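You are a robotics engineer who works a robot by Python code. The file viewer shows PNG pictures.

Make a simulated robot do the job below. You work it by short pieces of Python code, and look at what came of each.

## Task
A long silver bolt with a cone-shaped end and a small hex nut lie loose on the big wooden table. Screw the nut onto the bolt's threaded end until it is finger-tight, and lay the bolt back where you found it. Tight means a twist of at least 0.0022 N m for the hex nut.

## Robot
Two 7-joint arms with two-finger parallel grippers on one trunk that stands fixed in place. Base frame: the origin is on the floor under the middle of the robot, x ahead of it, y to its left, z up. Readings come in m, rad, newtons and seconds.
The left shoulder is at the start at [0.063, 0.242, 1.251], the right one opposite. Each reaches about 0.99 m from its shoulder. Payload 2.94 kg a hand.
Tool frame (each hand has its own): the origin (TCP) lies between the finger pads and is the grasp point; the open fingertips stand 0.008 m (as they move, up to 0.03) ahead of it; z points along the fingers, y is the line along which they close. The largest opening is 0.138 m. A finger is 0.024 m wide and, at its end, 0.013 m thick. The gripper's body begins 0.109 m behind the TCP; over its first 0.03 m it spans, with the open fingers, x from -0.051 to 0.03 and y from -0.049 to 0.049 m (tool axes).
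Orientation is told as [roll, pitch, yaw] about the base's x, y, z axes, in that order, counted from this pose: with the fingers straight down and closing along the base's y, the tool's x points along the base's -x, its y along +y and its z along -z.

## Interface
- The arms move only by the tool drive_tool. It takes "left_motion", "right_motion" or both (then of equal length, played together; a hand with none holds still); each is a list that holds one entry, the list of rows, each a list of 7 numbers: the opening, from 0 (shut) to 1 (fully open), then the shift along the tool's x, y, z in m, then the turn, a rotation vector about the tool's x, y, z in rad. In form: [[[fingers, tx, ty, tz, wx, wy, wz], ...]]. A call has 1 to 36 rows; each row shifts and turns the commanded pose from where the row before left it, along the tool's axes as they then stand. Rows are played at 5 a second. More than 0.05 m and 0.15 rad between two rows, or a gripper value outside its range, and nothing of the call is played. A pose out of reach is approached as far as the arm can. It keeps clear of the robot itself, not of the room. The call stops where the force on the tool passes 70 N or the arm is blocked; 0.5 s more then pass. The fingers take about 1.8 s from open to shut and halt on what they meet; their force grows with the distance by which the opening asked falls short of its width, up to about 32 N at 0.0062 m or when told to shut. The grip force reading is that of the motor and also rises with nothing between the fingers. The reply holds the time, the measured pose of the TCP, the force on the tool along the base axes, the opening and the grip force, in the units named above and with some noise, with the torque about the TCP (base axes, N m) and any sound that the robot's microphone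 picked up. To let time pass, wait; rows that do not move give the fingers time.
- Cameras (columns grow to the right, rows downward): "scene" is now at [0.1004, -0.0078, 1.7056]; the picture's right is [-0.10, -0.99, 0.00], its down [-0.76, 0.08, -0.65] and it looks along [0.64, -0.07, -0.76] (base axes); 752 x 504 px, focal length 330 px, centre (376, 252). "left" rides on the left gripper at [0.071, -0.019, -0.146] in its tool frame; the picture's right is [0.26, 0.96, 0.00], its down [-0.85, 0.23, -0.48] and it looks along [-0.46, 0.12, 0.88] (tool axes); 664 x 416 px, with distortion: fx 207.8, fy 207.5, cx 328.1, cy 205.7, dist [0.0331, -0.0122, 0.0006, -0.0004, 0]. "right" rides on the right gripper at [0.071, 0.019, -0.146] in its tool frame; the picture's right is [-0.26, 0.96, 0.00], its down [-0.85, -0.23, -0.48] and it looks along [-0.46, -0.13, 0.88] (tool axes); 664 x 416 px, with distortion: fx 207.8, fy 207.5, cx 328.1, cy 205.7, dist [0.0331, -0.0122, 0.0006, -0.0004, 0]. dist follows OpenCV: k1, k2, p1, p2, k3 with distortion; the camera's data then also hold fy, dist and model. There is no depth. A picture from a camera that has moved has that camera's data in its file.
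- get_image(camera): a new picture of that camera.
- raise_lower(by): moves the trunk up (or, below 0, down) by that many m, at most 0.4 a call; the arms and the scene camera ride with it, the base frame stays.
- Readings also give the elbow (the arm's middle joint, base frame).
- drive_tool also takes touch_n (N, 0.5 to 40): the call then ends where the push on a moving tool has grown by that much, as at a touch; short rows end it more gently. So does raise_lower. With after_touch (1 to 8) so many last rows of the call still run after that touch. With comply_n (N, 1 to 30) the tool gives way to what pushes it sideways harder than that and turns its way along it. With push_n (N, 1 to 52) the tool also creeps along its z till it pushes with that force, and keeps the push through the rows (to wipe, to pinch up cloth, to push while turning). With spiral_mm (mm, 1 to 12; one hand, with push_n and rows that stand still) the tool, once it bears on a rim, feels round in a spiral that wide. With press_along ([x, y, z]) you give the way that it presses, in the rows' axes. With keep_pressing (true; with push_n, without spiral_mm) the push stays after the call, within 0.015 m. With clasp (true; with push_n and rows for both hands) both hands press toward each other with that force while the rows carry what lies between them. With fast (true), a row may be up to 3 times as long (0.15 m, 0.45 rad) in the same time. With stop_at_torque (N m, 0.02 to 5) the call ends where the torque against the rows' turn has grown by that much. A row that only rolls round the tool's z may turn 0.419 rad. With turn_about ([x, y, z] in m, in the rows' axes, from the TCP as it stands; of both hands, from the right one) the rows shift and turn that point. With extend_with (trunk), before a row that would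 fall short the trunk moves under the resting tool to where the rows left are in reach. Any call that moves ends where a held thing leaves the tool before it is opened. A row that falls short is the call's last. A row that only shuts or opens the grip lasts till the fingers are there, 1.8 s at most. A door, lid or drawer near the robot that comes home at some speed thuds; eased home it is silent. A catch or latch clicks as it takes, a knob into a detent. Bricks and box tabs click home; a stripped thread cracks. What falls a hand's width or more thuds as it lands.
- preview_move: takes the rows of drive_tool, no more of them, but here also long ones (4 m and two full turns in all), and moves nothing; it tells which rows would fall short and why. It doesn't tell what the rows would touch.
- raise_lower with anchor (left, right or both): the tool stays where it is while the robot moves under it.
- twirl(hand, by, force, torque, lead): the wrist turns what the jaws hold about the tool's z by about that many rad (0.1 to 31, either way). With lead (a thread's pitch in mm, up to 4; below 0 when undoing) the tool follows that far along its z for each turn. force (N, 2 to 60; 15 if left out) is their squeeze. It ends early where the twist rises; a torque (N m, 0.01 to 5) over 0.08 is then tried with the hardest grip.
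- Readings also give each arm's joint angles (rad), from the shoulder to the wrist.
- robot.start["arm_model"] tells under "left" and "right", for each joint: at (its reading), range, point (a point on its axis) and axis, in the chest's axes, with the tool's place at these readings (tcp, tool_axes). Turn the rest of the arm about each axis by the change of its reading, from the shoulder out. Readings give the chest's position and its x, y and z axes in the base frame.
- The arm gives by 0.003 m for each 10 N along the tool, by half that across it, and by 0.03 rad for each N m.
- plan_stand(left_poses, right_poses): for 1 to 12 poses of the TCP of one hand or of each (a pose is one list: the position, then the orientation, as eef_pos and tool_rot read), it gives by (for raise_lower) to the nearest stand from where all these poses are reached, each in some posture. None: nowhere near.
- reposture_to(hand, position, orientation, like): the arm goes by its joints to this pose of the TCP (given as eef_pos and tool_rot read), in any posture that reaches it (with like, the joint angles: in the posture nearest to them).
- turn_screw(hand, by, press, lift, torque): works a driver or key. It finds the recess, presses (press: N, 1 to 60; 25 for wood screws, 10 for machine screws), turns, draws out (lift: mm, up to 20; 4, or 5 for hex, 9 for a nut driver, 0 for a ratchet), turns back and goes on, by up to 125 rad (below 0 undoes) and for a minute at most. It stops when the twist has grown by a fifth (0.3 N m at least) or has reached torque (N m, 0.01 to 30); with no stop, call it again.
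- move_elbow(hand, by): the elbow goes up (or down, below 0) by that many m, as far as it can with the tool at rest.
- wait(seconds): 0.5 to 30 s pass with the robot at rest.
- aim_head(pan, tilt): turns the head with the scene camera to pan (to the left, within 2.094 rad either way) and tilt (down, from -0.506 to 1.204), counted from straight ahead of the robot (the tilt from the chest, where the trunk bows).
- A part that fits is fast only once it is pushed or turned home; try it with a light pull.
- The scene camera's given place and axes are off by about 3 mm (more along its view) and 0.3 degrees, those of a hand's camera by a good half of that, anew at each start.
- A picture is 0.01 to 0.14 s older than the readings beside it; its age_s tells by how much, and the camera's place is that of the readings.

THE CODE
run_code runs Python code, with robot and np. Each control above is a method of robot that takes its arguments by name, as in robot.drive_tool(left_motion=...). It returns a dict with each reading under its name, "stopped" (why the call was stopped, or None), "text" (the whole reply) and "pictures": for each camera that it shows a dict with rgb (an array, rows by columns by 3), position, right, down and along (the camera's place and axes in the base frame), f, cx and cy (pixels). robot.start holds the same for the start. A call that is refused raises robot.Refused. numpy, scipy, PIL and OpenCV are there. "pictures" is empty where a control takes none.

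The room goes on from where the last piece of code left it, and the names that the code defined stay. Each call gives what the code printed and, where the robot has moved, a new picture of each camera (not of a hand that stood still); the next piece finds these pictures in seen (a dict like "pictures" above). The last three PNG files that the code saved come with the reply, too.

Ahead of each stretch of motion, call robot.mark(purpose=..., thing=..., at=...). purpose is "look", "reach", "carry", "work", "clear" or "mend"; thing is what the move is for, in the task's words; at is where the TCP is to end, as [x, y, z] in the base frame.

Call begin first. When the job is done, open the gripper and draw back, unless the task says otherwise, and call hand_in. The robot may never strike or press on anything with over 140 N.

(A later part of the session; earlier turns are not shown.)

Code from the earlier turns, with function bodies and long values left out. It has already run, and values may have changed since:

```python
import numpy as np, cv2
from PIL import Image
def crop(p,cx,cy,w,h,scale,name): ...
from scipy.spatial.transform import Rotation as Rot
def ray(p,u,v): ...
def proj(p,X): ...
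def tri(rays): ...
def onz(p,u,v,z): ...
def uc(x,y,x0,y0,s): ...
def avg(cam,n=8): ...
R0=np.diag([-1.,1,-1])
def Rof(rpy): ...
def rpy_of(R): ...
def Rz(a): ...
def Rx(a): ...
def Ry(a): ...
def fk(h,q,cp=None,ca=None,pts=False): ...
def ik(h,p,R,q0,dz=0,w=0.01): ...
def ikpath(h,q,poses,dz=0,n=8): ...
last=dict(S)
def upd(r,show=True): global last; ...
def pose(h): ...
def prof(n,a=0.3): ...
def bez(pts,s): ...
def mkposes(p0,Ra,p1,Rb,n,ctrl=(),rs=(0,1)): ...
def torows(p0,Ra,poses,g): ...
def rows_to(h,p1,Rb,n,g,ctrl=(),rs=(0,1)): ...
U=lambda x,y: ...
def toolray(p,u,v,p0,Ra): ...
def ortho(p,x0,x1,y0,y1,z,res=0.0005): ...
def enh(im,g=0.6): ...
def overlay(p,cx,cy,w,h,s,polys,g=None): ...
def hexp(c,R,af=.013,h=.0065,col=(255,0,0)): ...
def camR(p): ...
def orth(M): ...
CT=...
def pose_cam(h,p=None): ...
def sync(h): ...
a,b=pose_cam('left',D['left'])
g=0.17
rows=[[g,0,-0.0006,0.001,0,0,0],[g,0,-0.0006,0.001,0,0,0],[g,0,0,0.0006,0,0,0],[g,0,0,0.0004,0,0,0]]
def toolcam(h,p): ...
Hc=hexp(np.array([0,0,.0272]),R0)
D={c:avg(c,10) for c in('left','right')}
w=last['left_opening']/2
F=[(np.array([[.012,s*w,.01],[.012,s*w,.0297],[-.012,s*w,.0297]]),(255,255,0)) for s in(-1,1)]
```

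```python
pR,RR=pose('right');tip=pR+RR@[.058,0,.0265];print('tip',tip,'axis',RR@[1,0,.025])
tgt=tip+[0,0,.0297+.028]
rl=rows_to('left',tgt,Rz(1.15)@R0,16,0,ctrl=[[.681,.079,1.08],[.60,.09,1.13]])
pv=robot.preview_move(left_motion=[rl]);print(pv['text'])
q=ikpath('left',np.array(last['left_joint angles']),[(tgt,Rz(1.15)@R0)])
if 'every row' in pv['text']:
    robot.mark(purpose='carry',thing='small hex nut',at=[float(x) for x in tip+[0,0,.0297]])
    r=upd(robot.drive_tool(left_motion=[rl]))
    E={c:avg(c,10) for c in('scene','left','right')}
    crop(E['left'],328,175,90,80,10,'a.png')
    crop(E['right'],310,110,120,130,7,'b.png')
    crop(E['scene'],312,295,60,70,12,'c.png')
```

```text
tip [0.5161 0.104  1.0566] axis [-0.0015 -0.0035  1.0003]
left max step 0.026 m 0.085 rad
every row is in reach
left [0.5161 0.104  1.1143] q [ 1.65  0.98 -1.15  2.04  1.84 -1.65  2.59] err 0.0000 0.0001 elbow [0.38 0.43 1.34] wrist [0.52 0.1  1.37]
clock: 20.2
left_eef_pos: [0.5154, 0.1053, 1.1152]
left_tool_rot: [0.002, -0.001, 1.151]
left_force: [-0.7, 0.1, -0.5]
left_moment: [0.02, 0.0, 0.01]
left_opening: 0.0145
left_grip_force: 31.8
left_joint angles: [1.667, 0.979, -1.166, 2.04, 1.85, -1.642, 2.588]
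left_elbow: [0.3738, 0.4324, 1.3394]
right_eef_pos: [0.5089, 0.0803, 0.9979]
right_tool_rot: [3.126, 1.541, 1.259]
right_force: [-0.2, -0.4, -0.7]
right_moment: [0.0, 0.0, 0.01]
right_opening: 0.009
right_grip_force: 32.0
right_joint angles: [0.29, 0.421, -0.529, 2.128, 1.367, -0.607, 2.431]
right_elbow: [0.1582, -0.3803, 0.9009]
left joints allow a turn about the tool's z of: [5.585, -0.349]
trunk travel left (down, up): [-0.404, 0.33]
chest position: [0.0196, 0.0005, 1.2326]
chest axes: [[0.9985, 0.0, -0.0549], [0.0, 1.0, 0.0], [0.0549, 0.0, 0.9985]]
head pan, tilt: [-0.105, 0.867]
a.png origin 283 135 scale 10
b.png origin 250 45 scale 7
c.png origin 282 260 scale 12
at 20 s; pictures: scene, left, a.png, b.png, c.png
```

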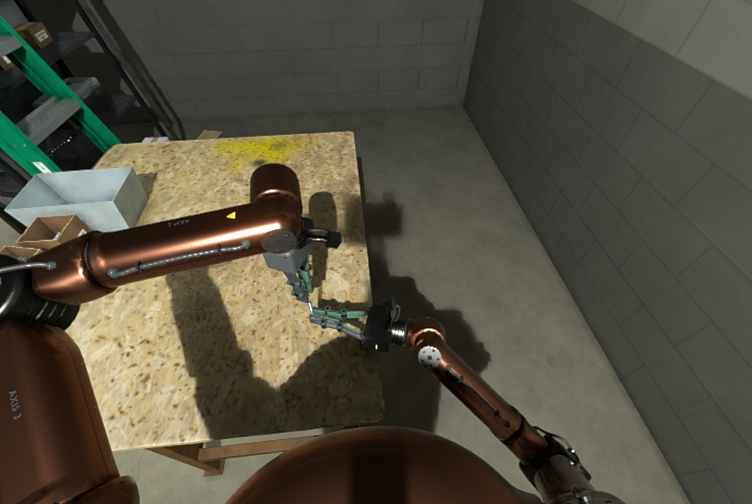

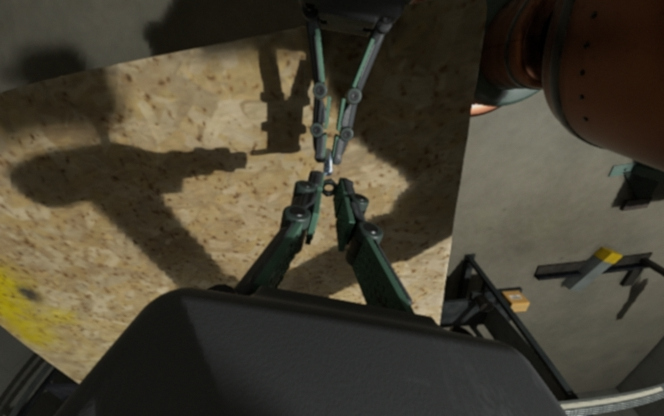

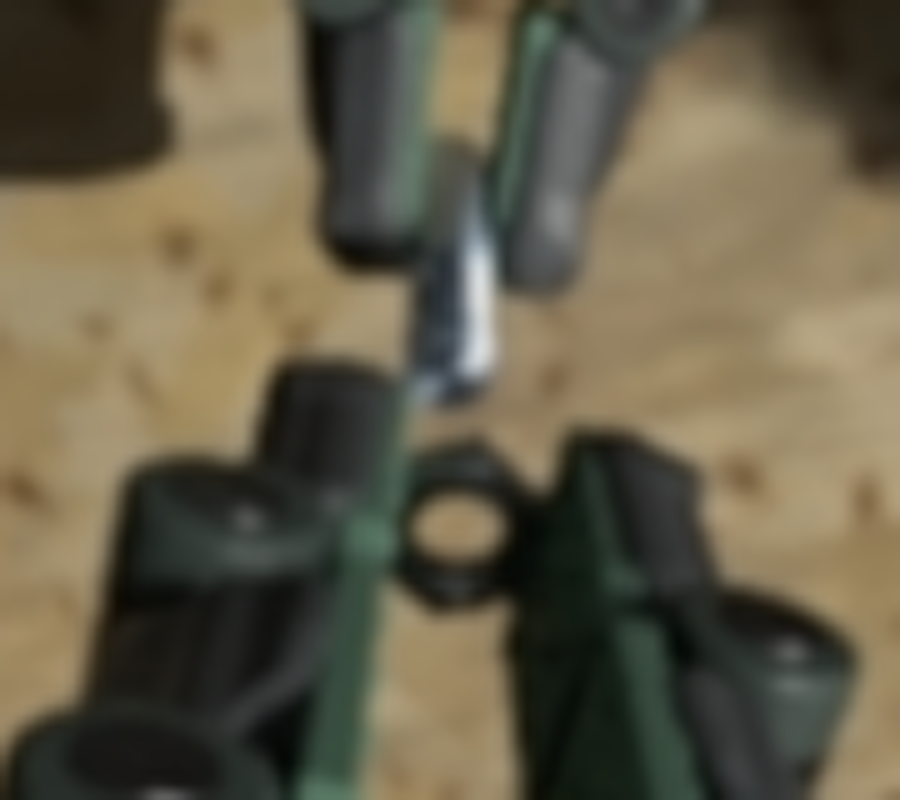

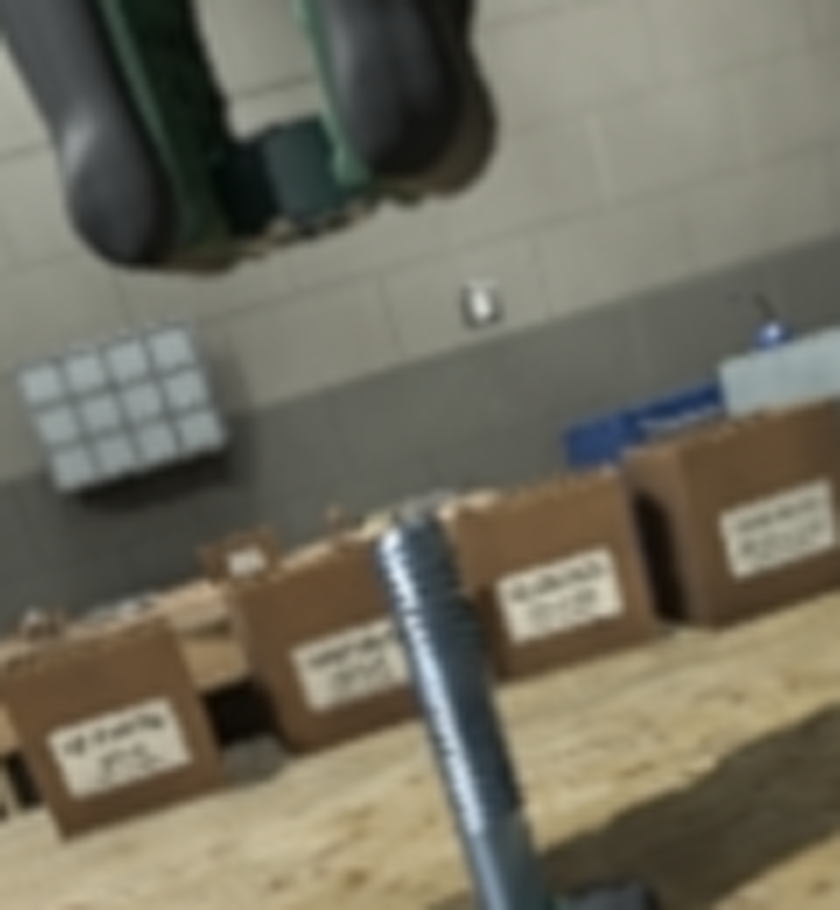

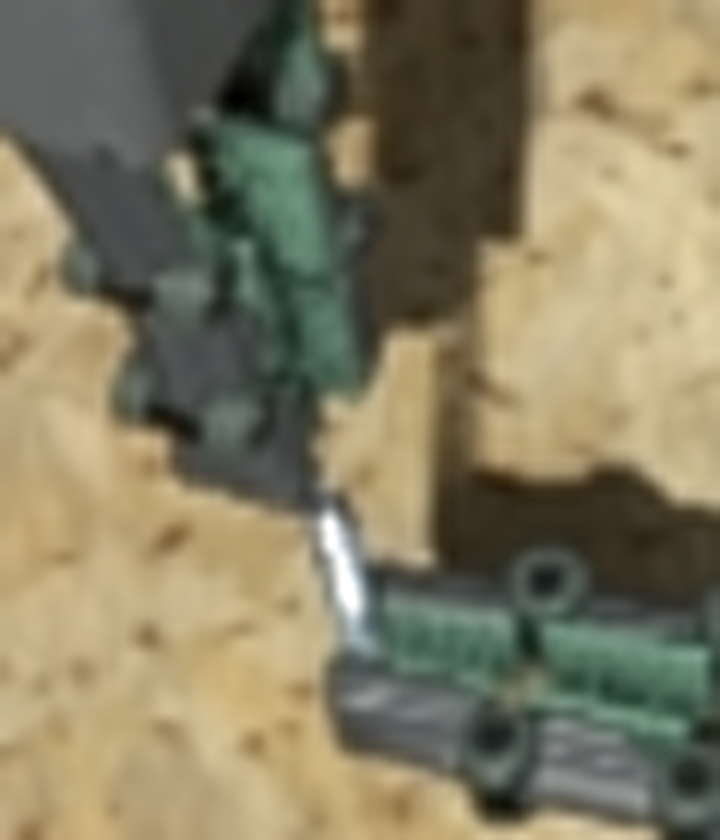

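```python
def wcam(h,p):
    a,R=pose(h);q=dict(p);q['position']=a+R@CT[h][0];q['right'],q['down'],q['along']=(R@CT[h][1]).T;return q
cl=wcam('left',E['left']);cr=wcam('right',E['right'])
print(cl['position'],E['left']['position'],cr['position'],E['right']['position'])
UL=lambda x,y:uc(x,y,283,135,10);UR=lambda x,y:uc(x,y,250,45,7)
pL,RL=pose('left');pR,RR=pose('right')
for a_,b_ in((cl,cr),(E['left'],E['right'])):
    nut,e1=tri([ray(a_,*UL(459,526)),ray(b_,*UR(280,180))])
    tp,e2=tri([ray(a_,*UL(452,372)),ray(b_,*UR(411,524))])
    print('nut',nut,e1,'in L',RL.T@(nut-pL));print('tip',tp,e2,'in R',RR.T@(tp-pR),'tip-nut',tp-nut,RL.T@(tp-nut))
    for nm,uv,x in(('cone',UL(455,163),-.030),('tip',UL(452,372),.058),('fingerL',UL(372,266),.012),('fingerR',UL(537,293),.012)):
        o,d=toolray(a_,*uv,pR,RR);print(nm,o+d*(x-o[0])/d[0])
def cyl(a,b,r,col=(0,255,255),ss=(0,1)):
    d=(b-a)/np.linalg.norm(b-a);u=np.cross(d,[0.2,1,0]);u/=np.linalg.norm(u);v=np.cross(d,u);t=np.linspace(0,2*np.pi,25)[:,None]
    return [(a+(b-a)*s+r*(u*np.cos(t)+v*np.sin(t)),col) for s in ss]+[(np.array([a+k*r*u,b+k*r*u]),col) for k in(-1,1)]
nut,e1=tri([ray(cl,*UL(459,526)),ray(cr,*UR(280,180))]);tp,e2=tri([ray(cl,*UL(452,372)),ray(cr,*UR(411,524))])
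M=hexp(nut,RL@R0)+cyl(tp,tp-[0,0,.088],.004)
Image.fromarray(np.hstack([overlay(cl,328,172,44,60,15,M,.7),overlay(cl,328,172,44,60,15,[],.7)])).save('a.png')
Image.fromarray(overlay(cr,305,115,80,120,8,M,.7)).save('b.png')
```

```text
[0.504  0.0325 1.2611] [0.5054 0.0314 1.2606] [ 0.4838 -0.0668  1.0645] [ 0.4855 -0.0664  1.0633]
nut [0.514  0.1059 1.0899] [0.0008, 0.0008] in L [0.0001 0.0015 0.0253]
tip [0.5152 0.1029 1.0565] [0.0003, 0.0003] in R [ 0.0579 -0.0005  0.0252] tip-nut [ 0.0013 -0.003  -0.0334] [ 0.0023 -0.0025  0.0334]
cone [-0.03   -0.0013  0.0225]
tip [ 0.058  -0.0008  0.0251]
fingerL [0.012  0.0086 0.0275]
fingerR [ 0.012 -0.012  0.028]
nut [0.5156 0.1052 1.0886] [0.0007, 0.0007] in L [ 0.0001 -0.0002  0.0266]
tip [0.5168 0.102  1.0554] [0.0004, 0.0004] in R [0.0568 0.0013 0.0248] tip-nut [ 0.0013 -0.0032 -0.0332] [ 0.0024 -0.0025  0.0332]
cone [-0.03    0.0004  0.0219]
tip [0.058  0.0009 0.0244]
fingerL [0.012  0.0102 0.0268]
fingerR [ 0.012  -0.0103  0.0273]
at 20 s; pictures: a.png, b.png
```

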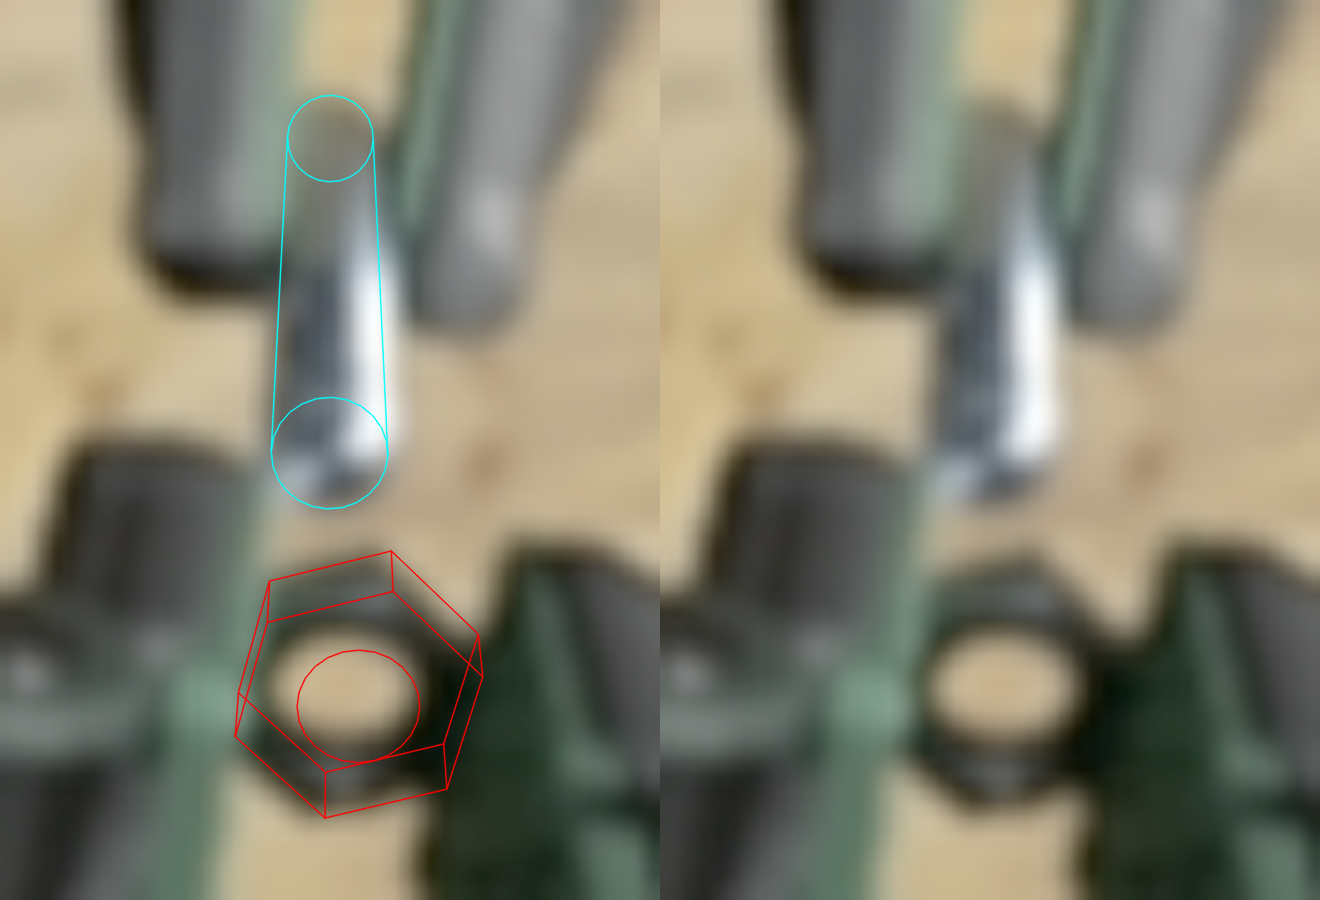

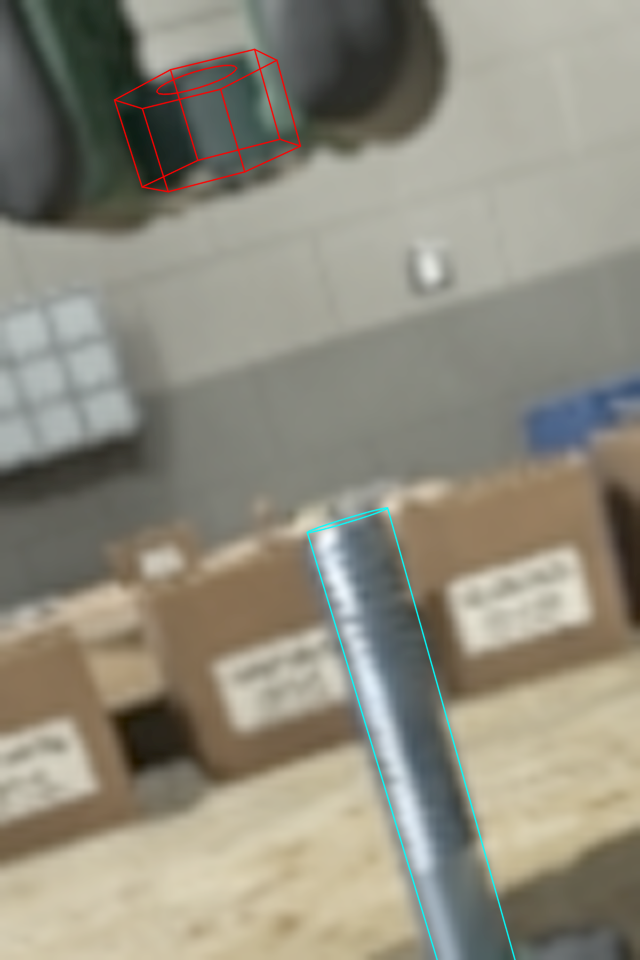

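```python
TIP_R=RR.T@(tp-pR);NUT_L=RL.T@(nut-pL)+[0,-.0006,0]
d=np.array([.0023,-.0019,.026]);s=np.diff(np.r_[0,prof(6)]);sl=np.array([.25,.35,.25,.15,0,0])
rows=[[0,d[0]*a,d[1]*a,d[2]*b,0,0,0] for a,b in zip(sl,s)]
r=upd(robot.drive_tool(left_motion=[rows],touch_n=3))
G={c:avg(c,10) for c in('left','right')}
def rel():
    pL,RL=pose('left');pR,RR=pose('right');v=RL.T@(pR+RR@TIP_R-pL-RL@NUT_L);print('tip-nut by readings (L axes)',v);return v
rel()
crop(G['left'],328,175,90,80,10,'a.png')
crop(G['right'],310,110,120,130,7,'b.png')
```

```text
clock: 21.8
left_eef_pos: [0.5159, 0.1019, 1.0891]
left_tool_rot: [0.002, -0.001, 1.151]
left_force: [-0.2, 0.0, -1.3]
left_moment: [-0.02, 0.02, -0.01]
left_opening: 0.0145
left_grip_force: 32.3
left_joint angles: [1.632, 0.965, -1.19, 2.056, 1.803, -1.613, 2.599]
left_elbow: [0.3787, 0.4342, 1.327]
right_eef_pos: [0.5089, 0.0803, 0.9979]
right_tool_rot: [3.13, 1.541, 1.262]
right_force: [0.8, 0.8, -0.9]
right_moment: [-0.01, 0.01, 0.04]
right_opening: 0.009
right_grip_force: 32.5
right_joint angles: [0.29, 0.421, -0.529, 2.128, 1.367, -0.607, 2.431]
right_elbow: [0.1582, -0.3803, 0.9009]
left joints allow a turn about the tool's z of: [5.585, -0.349]
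trunk travel left (down, up): [-0.404, 0.33]
chest position: [0.0196, 0.0005, 1.2326]
chest axes: [[0.9985, 0.0, -0.0549], [0.0, 1.0, 0.0], [0.0549, 0.0, 0.9985]]
head pan, tilt: [-0.105, 0.867]
tip-nut by readings (L axes) [-0.0007 -0.      0.0073]
a.png origin 283 135 scale 10
b.png origin 250 45 scale 7
at 22 s; pictures: scene, left, a.png, b.png
```

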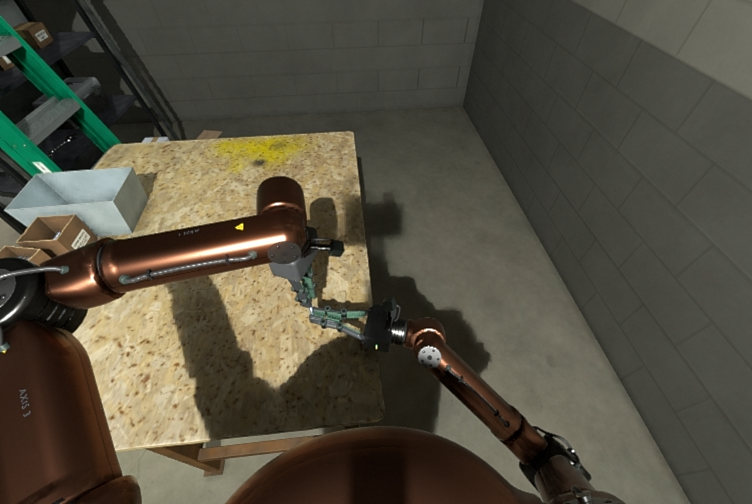

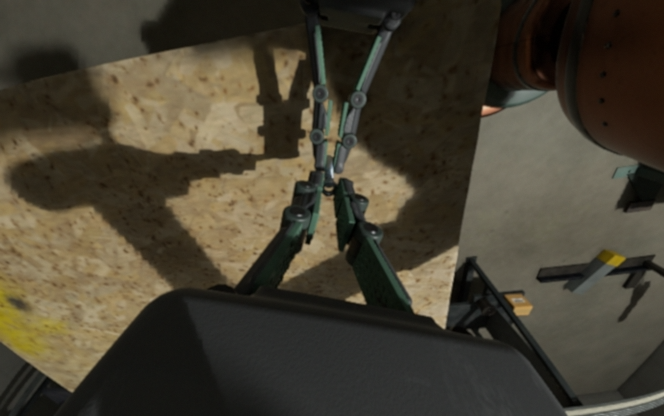

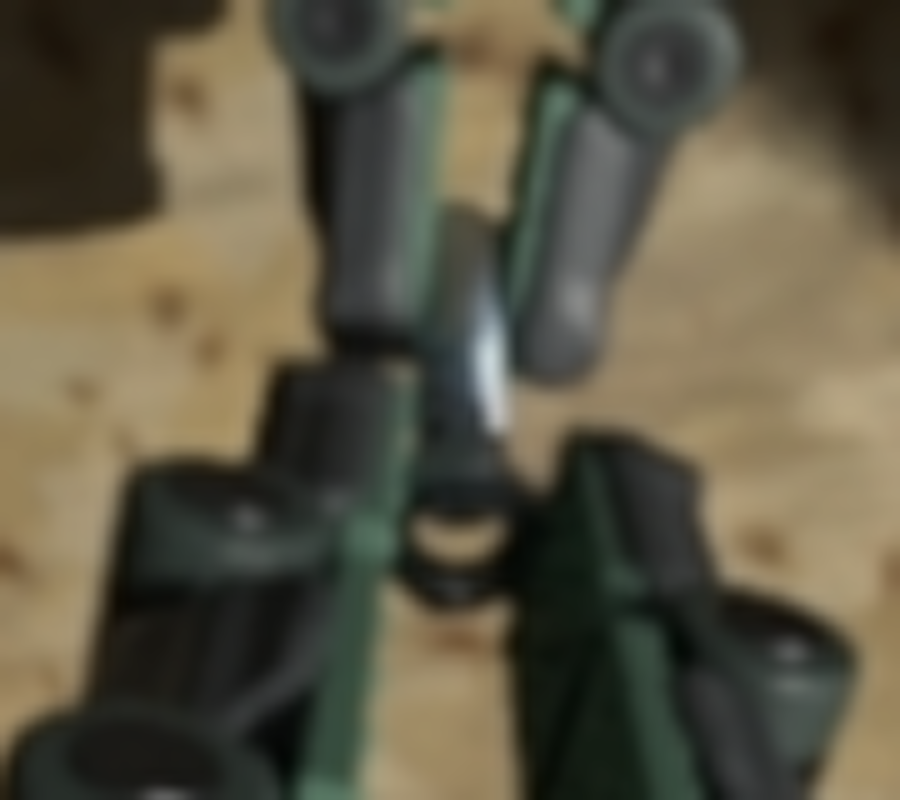

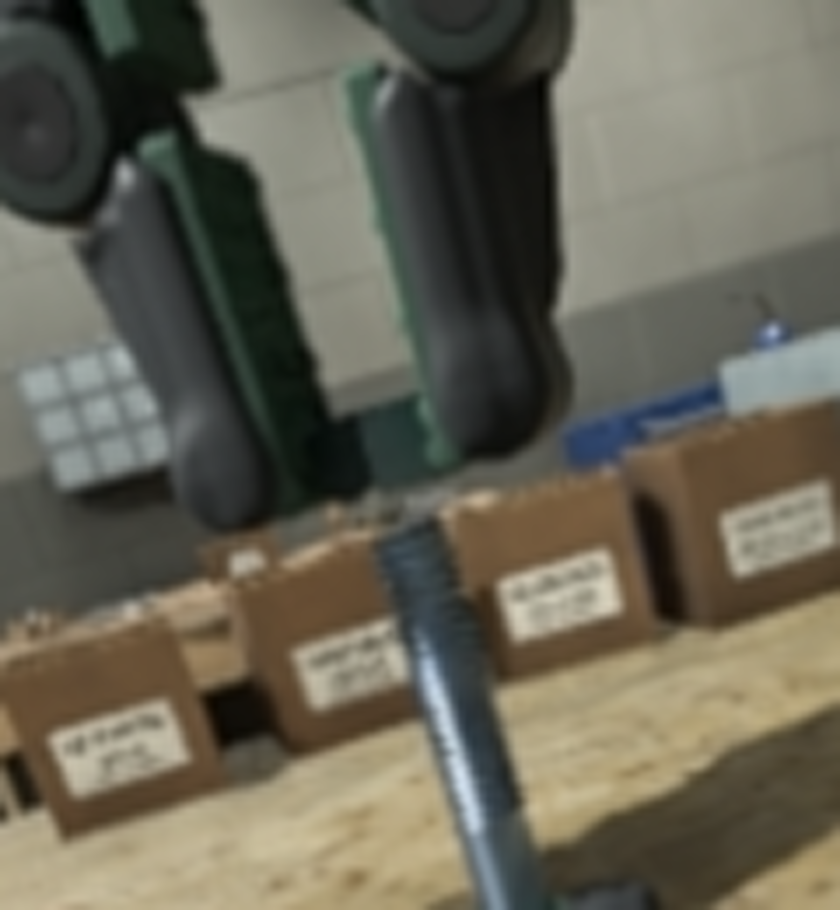

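```python
cl2=wcam('left',G['left']);cr2=wcam('right',G['right']);pL,RL=pose('left');pR,RR=pose('right')
# register the right fingers' top faces between the two left views
zf=pR[2]+.012
o1=ortho(cl,.485,.535,.055,.102,zf,0.0002);o2=ortho(cl2,.485,.535,.055,.102,zf,0.0002)
def dark(im):
    x=im.astype(np.float32);return np.clip(1-(x[...,0]-x[...,2])/45,0,1)
W=np.eye(2,3,dtype=np.float32)
cc,W=cv2.findTransformECC(dark(o1),dark(o2),W,cv2.MOTION_TRANSLATION);sh=np.array([-W[1,2],-W[0,2],0])*.0002;print(cc,'apparent shift base',sh,'L',RL.T@sh)
nut2,e1=tri([ray(cl2,*UL(459,526)),ray(cr2,*UR(381,450))]);tp2,e2=tri([ray(cl2,*UL(461,487)),ray(cr2,*UR(411,526))])
print(e1,e2,RL.T@(tp2-nut2),RL.T@(nut2-pL),RR.T@(tp2-pR))
t_=pR+RR@TIP_R
M=hexp(pL+RL@NUT_L,RL@R0)+cyl(t_,t_-[0,0,.088],.004)
Image.fromarray(np.hstack([overlay(cl2,329,180,36,40,18,M,.6),overlay(cl2,329,180,36,40,18,[],.6)])).save('a.png')
Image.fromarray(np.hstack([overlay(cr2,305,115,44,44,15,M,.6),overlay(cr2,305,115,44,44,15,[],.6)])).save('b.png')
Image.fromarray(np.hstack([o1,o2])).save('c.png')
```

```text
0.9934918458155775 apparent shift base [-0.0003 -0.0011  0.    ] L [ 0.0011 -0.0002 -0.    ]
[0.0003, 0.0003] [0.0002, 0.0002] [ 0.0004 -0.0004  0.0079] [0.0001 0.001  0.0249] [ 0.0578 -0.0003  0.024 ]
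at 22 s; pictures: a.png, b.png, c.png
```

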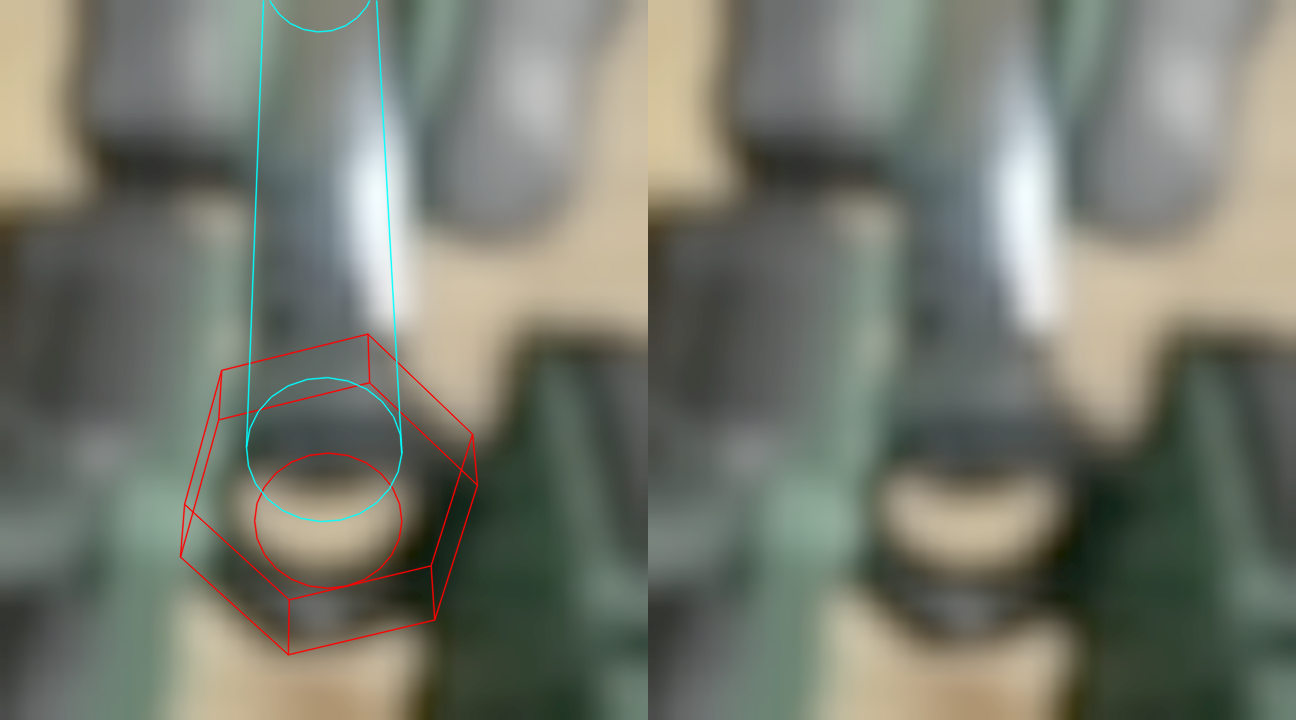

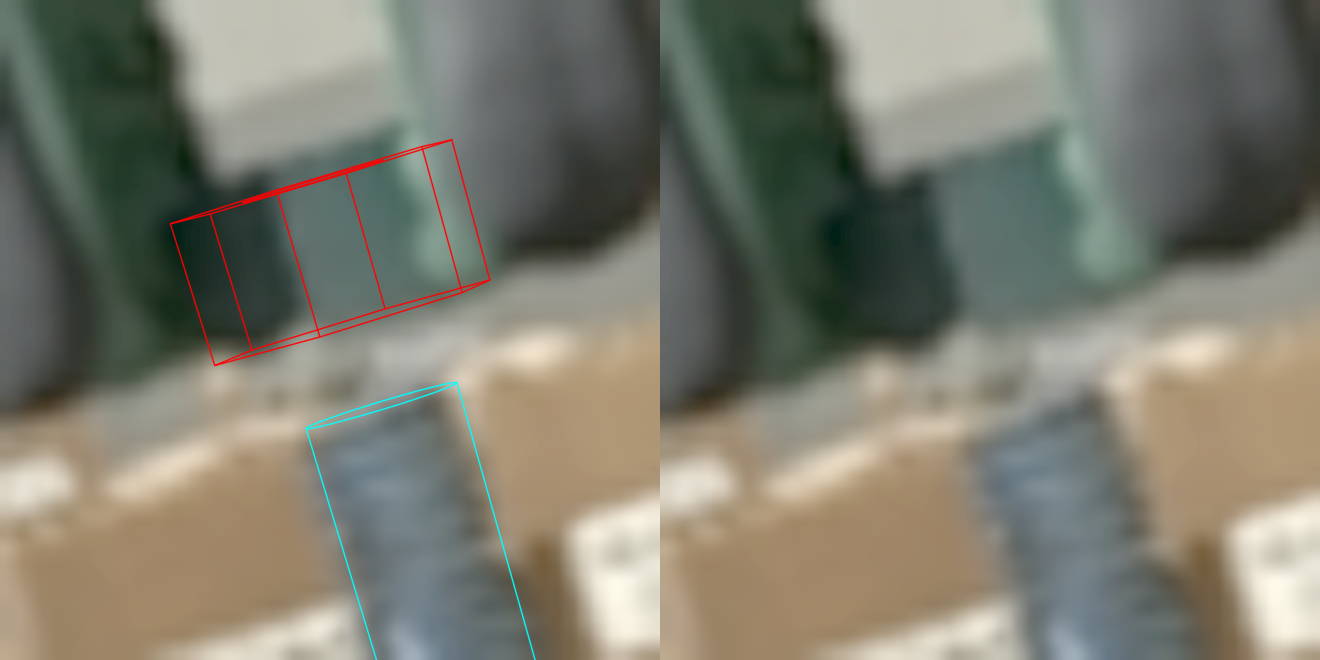

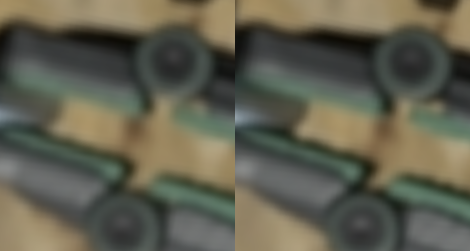

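```python
robot.mark(purpose='work',thing='small hex nut',at=[.5158,.1016,1.083])
rows=[[0,.0002,0,.0012,0,0,0],[0,.0002,0,.0012,0,0,0],[0,0,0,.001,0,0,0]]+[[0,0,0,.0006,0,0,0]]*9
r=upd(robot.drive_tool(left_motion=[rows],touch_n=3))
def look(n=8):
    global G
    G={c:avg(c,n) for c in('left','right')}
    rel()
    Image.fromarray(np.hstack([overlay(G['left'],329,180,60,70,11,[],.7),overlay(G['right'],310,130,100,110,7,[],.7)])).save('a.png')
look()
```

```text
clock: 24.0
left_eef_pos: [0.5173, 0.1015, 1.0843]
left_tool_rot: [0.004, -0.002, 1.151]
left_force: [-0.2, 0.2, 0.1]
left_moment: [0.04, 0.02, 0.03]
left_opening: 0.0145
left_grip_force: 31.3
left_joint angles: [1.625, 0.962, -1.196, 2.056, 1.794, -1.607, 2.601]
left_elbow: [0.3795, 0.4327, 1.3255]
right_eef_pos: [0.5094, 0.08, 0.9972]
right_tool_rot: [-3.122, 1.543, 1.295]
right_force: [1.1, 0.0, -1.2]
right_moment: [-0.04, 0.07, -0.01]
right_opening: 0.009
right_grip_force: 32.1
right_joint angles: [0.29, 0.421, -0.529, 2.126, 1.368, -0.607, 2.429]
right_elbow: [0.1582, -0.3803, 0.9009]
left joints allow a turn about the tool's z of: [5.585, -0.349]
trunk travel left (down, up): [-0.404, 0.33]
chest position: [0.0195, 0.0005, 1.2326]
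chest axes: [[0.9985, 0.0, -0.0548], [0.0, 1.0, 0.0], [0.0548, 0.0, 0.9985]]
head pan, tilt: [-0.105, 0.867]
stopped in row 8 (left hand): the force on the tool changed by as much as was asked; the commanded pose now lies on the row's line, as far along as the tool got
tip-nut by readings (L axes) [-0.0005  0.0008  0.0032]
at 24 s; pictures: scene, left, a.png
```

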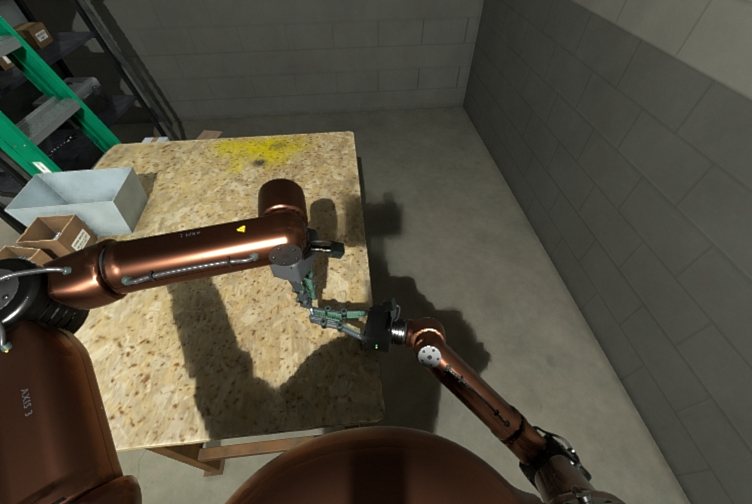

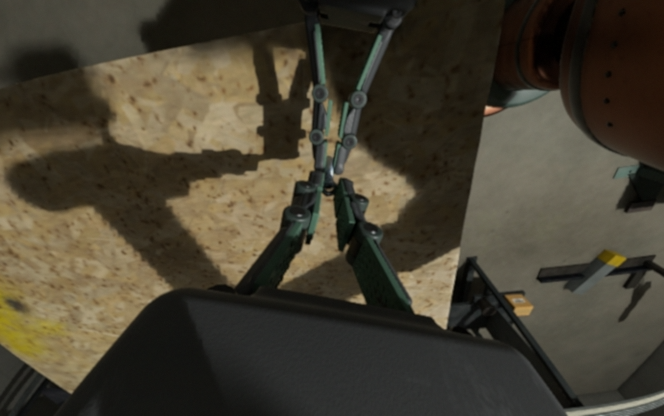

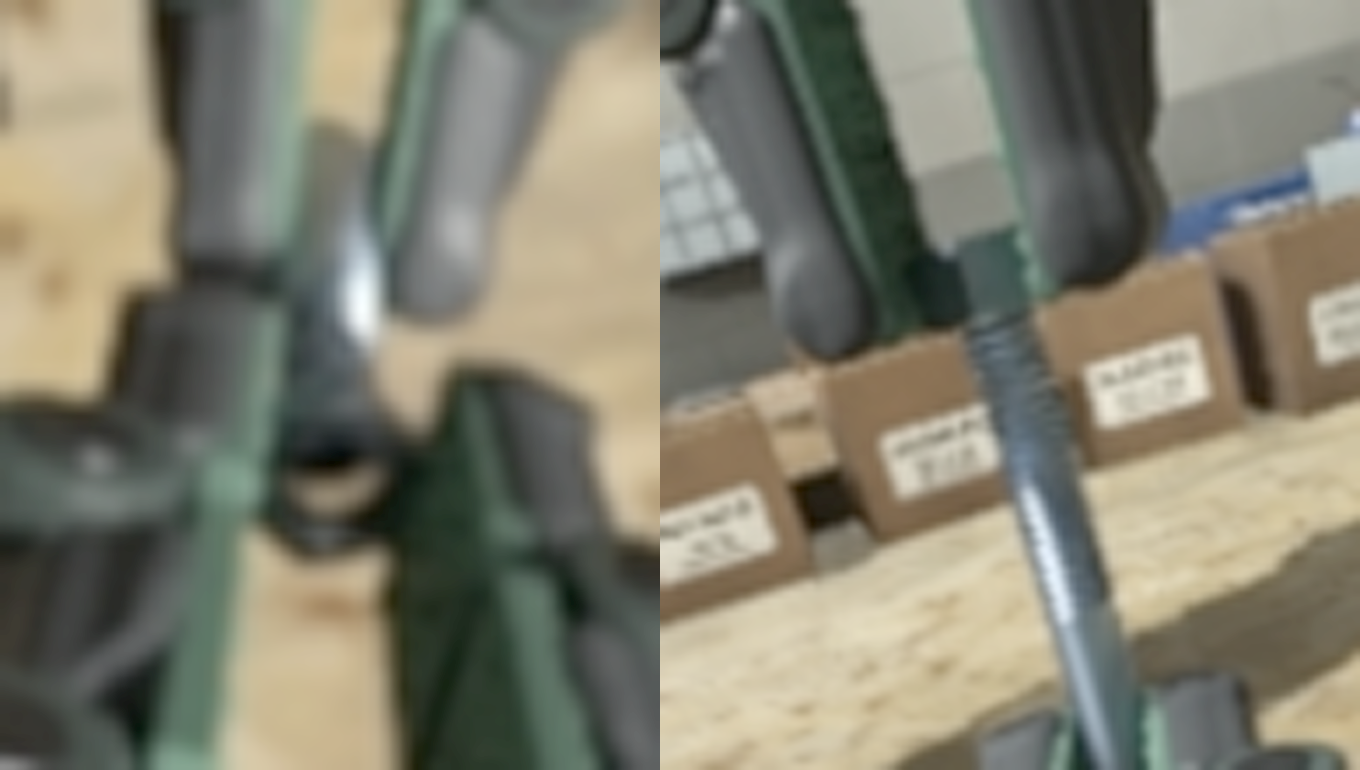

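```python
def reg():
    cl3=wcam('left',G['left']);pL,RL=pose('left');pR,RR=pose('right')
    o3=ortho(cl3,.485,.535,.055,.102,pR[2]+.012,0.0002)
    W=np.eye(2,3,dtype=np.float32)
    cc,W=cv2.findTransformECC(dark(o1),dark(o3),W,cv2.MOTION_TRANSLATION);sh=np.array([-W[1,2],-W[0,2],0])*.0002
    print(cc,'finger shift',sh,'tip-nut L',RL.T@(tp+sh+[0,0,pR[2]-.9979]-pL-RL@NUT_L))
reg()
G={c:avg(c,16) for c in('left','right')}
cl3=wcam('left',G['left']);cr3=wcam('right',G['right'])
Image.fromarray(np.hstack([overlay(c_,329,185,22,30,22,[],.6) for c_ in(cl,cl2,cl3)])).save('a.png')
Image.fromarray(np.hstack([overlay(c_,305,118,44,44,15,[],.6) for c_ in(cr2,cr3)])).save('b.png')
for c_ in(cl,cl2,cl3): print(c_['rgb'][178:198,328:330,0].mean(1).round())
```

```text
0.9902002186895326 finger shift [ 0.0012 -0.0019  0.    ] tip-nut L [ 0.0008 -0.0004  0.0032]
[112.  73.  50.  50.  46.  43.  86. 135. 154. 156. 156. 144. 110.  65.
  46.  52.  52.  63. 111. 149.]
[ 44.  44.  46.  48.  44.  30.  28.  28.  38.  78. 128. 146. 120.  70.
  40.  48.  51.  60. 100. 125.]
[ 41.  38.  38.  41.  38.  26.  16.   9.   4.  10.  46.  84.  92.  62.
  38.  44.  44.  59. 106. 138.]
at 24 s; pictures: a.png, b.png
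```

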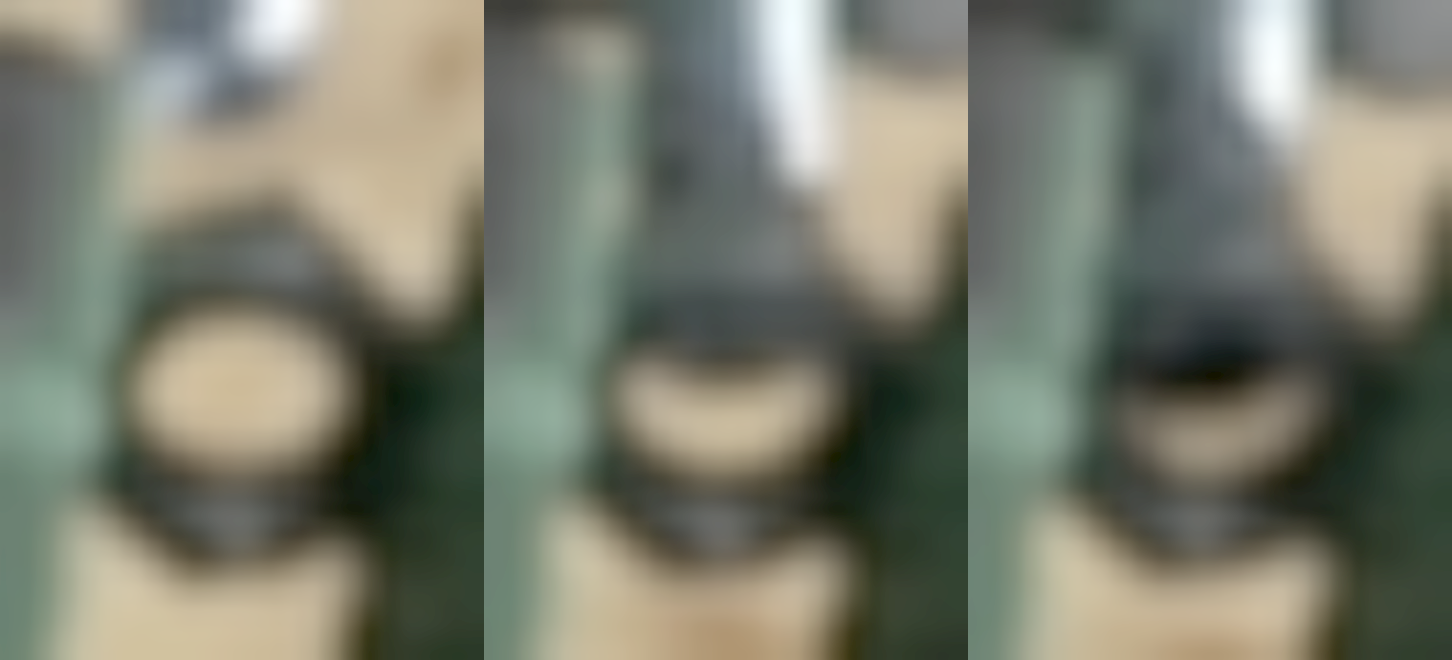

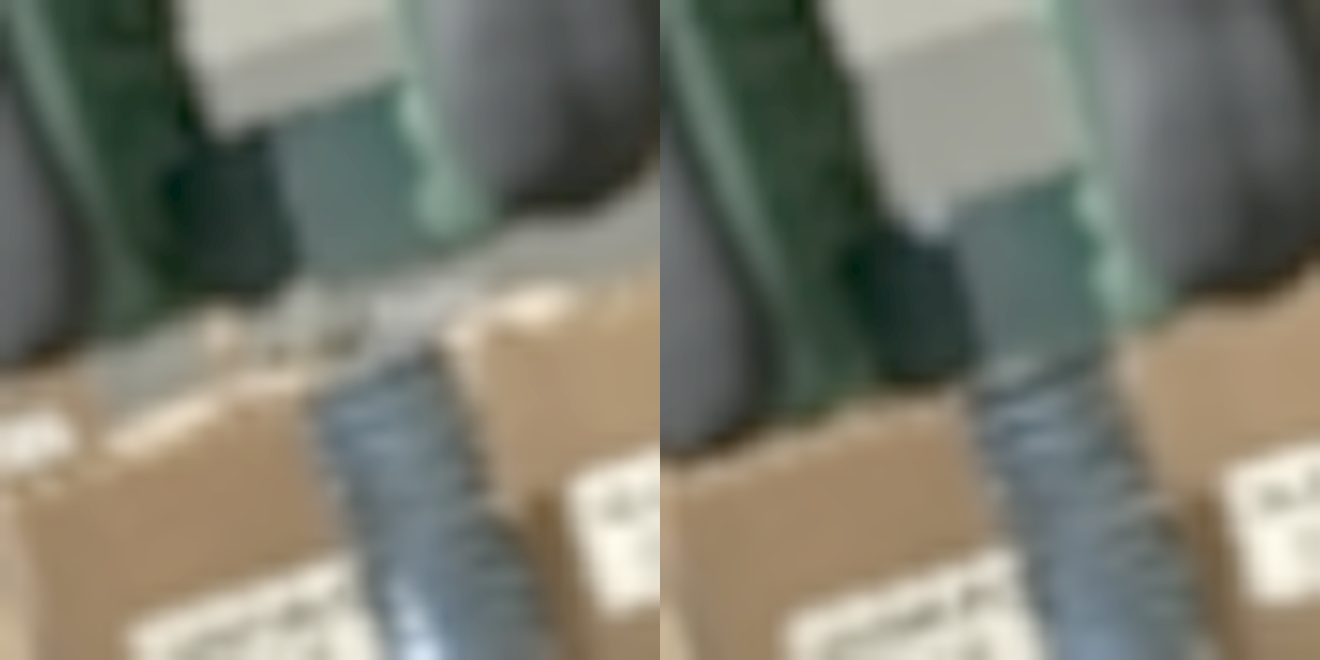

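```python
rows=[[0,.0004,-.00015,0,0,0,0],[0,.0004,-.00015,0,0,0,0],[0,0,0,0,0,0,0],[0,0,0,0,0,0,0]]
r=upd(robot.drive_tool(left_motion=[rows],push_n=3))
look(12);reg()
print(G['left']['rgb'][178:198,328:330,0].mean(1).round())
Image.fromarray(np.hstack([overlay(G['left'],329,185,22,30,22,[],.6),overlay(G['right'],305,118,44,44,15,[],.6)])).save('b.png')
```

```text
clock: 25.1
left_eef_pos: [0.5167, 0.1007, 1.0846]
left_tool_rot: [0.004, -0.002, 1.151]
left_force: [-0.6, 2.0, 3.6]
left_mean force: [-1.17, 1.34, 2.84]
left_moment: [0.07, 0.04, -0.01]
left_opening: 0.0145
left_grip_force: 31.7
left_joint angles: [1.625, 0.96, -1.196, 2.056, 1.792, -1.607, 2.602]
left_elbow: [0.3776, 0.4299, 1.324]
right_eef_pos: [0.5101, 0.0795, 0.9971]
right_tool_rot: [-3.069, 1.541, 1.345]
right_force: [0.1, -1.5, -3.6]
right_mean force: [1.3, -1.58, -3.63]
right_moment: [-0.02, 0.08, -0.03]
right_opening: 0.009
right_grip_force: 31.9
right_joint angles: [0.288, 0.422, -0.529, 2.128, 1.368, -0.607, 2.431]
right_elbow: [0.1614, -0.3787, 0.9003]
left joints allow a turn about the tool's z of: [5.585, -0.349]
trunk travel left (down, up): [-0.404, 0.33]
chest position: [0.0195, 0.0005, 1.2326]
chest axes: [[0.9985, 0.0, -0.0548], [0.0, 1.0, 0.0], [0.0548, 0.0, 0.9985]]
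head pan, tilt: [-0.105, 0.867]
tip-nut by readings (L axes) [-0.0012 -0.0004  0.0036]
0.9916876085038177 finger shift [ 0.0005 -0.0026  0.    ] tip-nut L [ 0.0008 -0.0003  0.0036]
[ 42.  38.  39.  43.  40.  27.  18.  10.   4.  11.  46.  84.  94.  64.
  38.  46.  46.  60. 108. 144.]
at 25 s; pictures: scene, a.png, b.png
```

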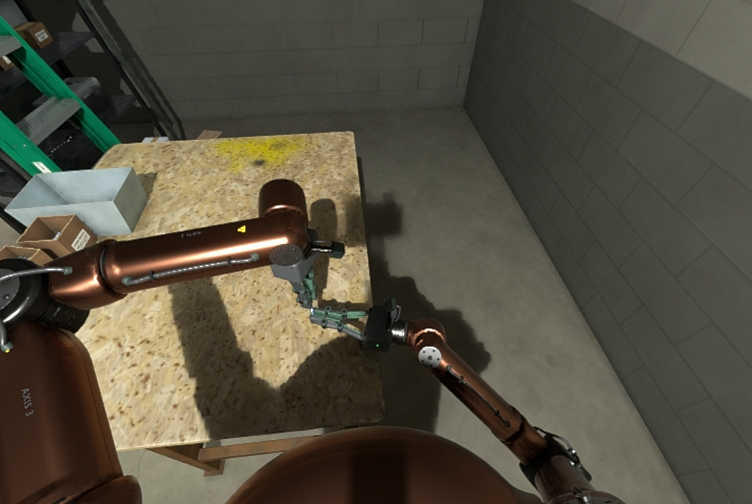

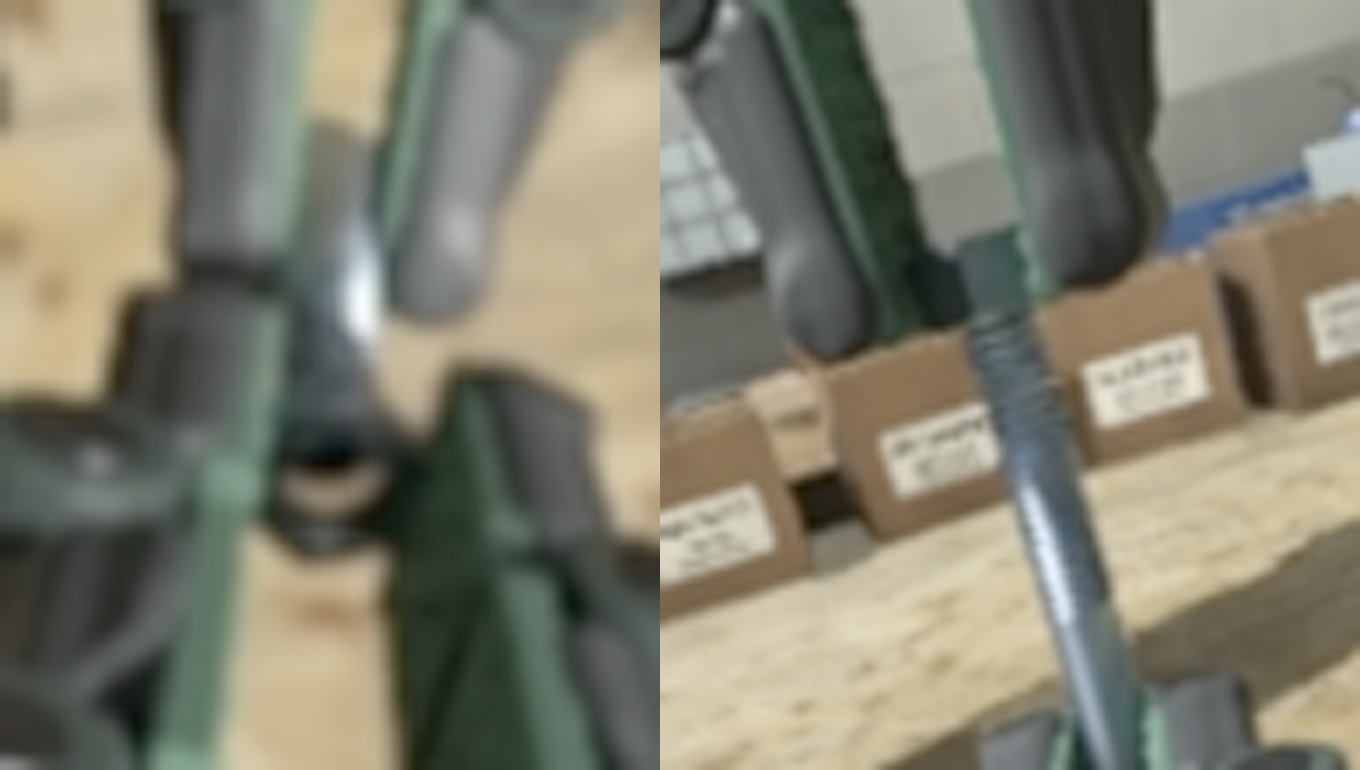

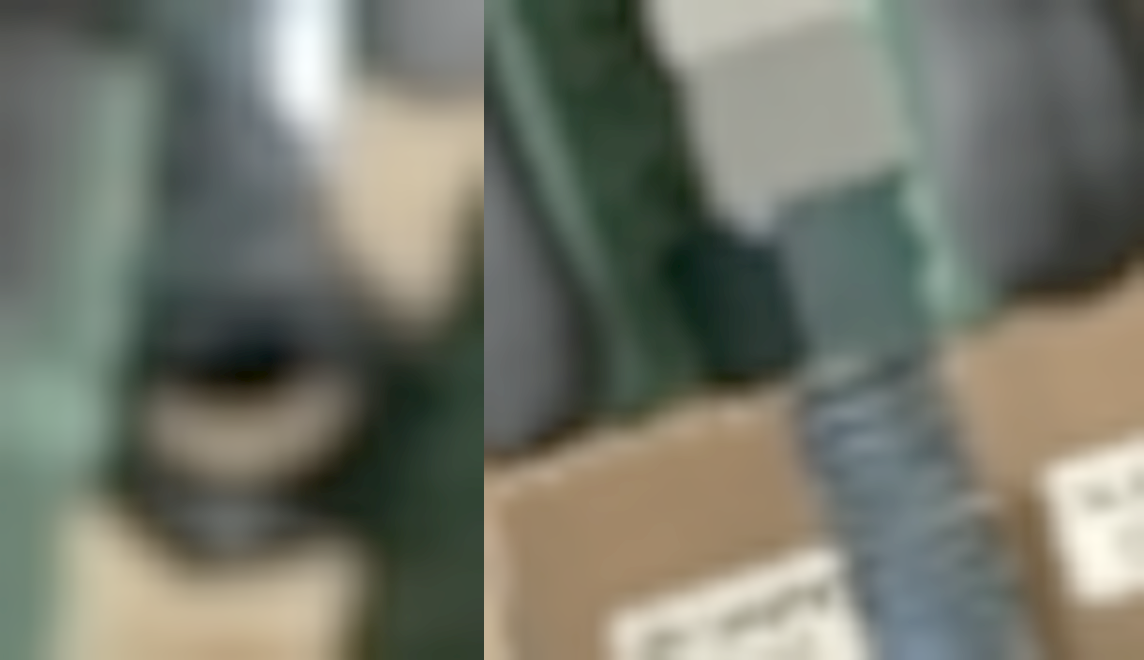

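```python
robot.mark(purpose='work',thing='small hex nut',at=[.5167,.1007,1.083])
rows=[[0,0,0,0,0,0,a] for a in [.15,.25]+[.31]*8+[.25]]
r=upd(robot.drive_tool(left_motion=[rows],push_n=3))
look(12)
print(G['left']['rgb'][178:198,328:330,0].mean(1).round())
Image.fromarray(np.hstack([overlay(G['left'],329,185,22,30,22,[],.6),overlay(G['right'],305,118,44,44,15,[],.6)])).save('b.png')
```

```text
clock: 28.1
left_eef_pos: [0.5169, 0.1004, 1.0827]
left_tool_rot: [-0.007, 0.0, -1.984]
left_force: [-1.9, 0.7, 3.3]
left_moment: [0.14, 0.05, 0.0]
left_opening: 0.0145
left_grip_force: 31.7
left_joint angles: [1.464, 0.892, -0.995, 2.051, 1.721, -1.768, -0.508]
left_elbow: [0.3936, 0.4274, 1.27]
right_eef_pos: [0.5104, 0.0796, 0.9971]
right_tool_rot: [-3.019, 1.546, 1.395]
right_force: [1.4, 0.0, -3.7]
right_moment: [-0.14, 0.18, -0.05]
right_opening: 0.009
right_grip_force: 32.0
right_joint angles: [0.29, 0.422, -0.531, 2.128, 1.36, -0.609, 2.44]
right_elbow: [0.1603, -0.3811, 0.8988]
left joints allow a turn about the tool's z of: [2.443, -3.491]
trunk travel left (down, up): [-0.404, 0.33]
chest position: [0.0195, 0.0004, 1.2326]
chest axes: [[0.9985, 0.0, -0.0548], [0.0, 1.0, 0.0001], [0.0548, -0.0001, 0.9985]]
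head pan, tilt: [-0.105, 0.867]
tip-nut by readings (L axes) [ 0.0018 -0.0014  0.0018]
[65. 84. 84. 72. 54. 40. 30. 16.  4.  1.  3.  6.  9. 12. 20. 32. 38. 40.
 38. 46.]
at 28 s; pictures: scene, left, a.png, b.png
```

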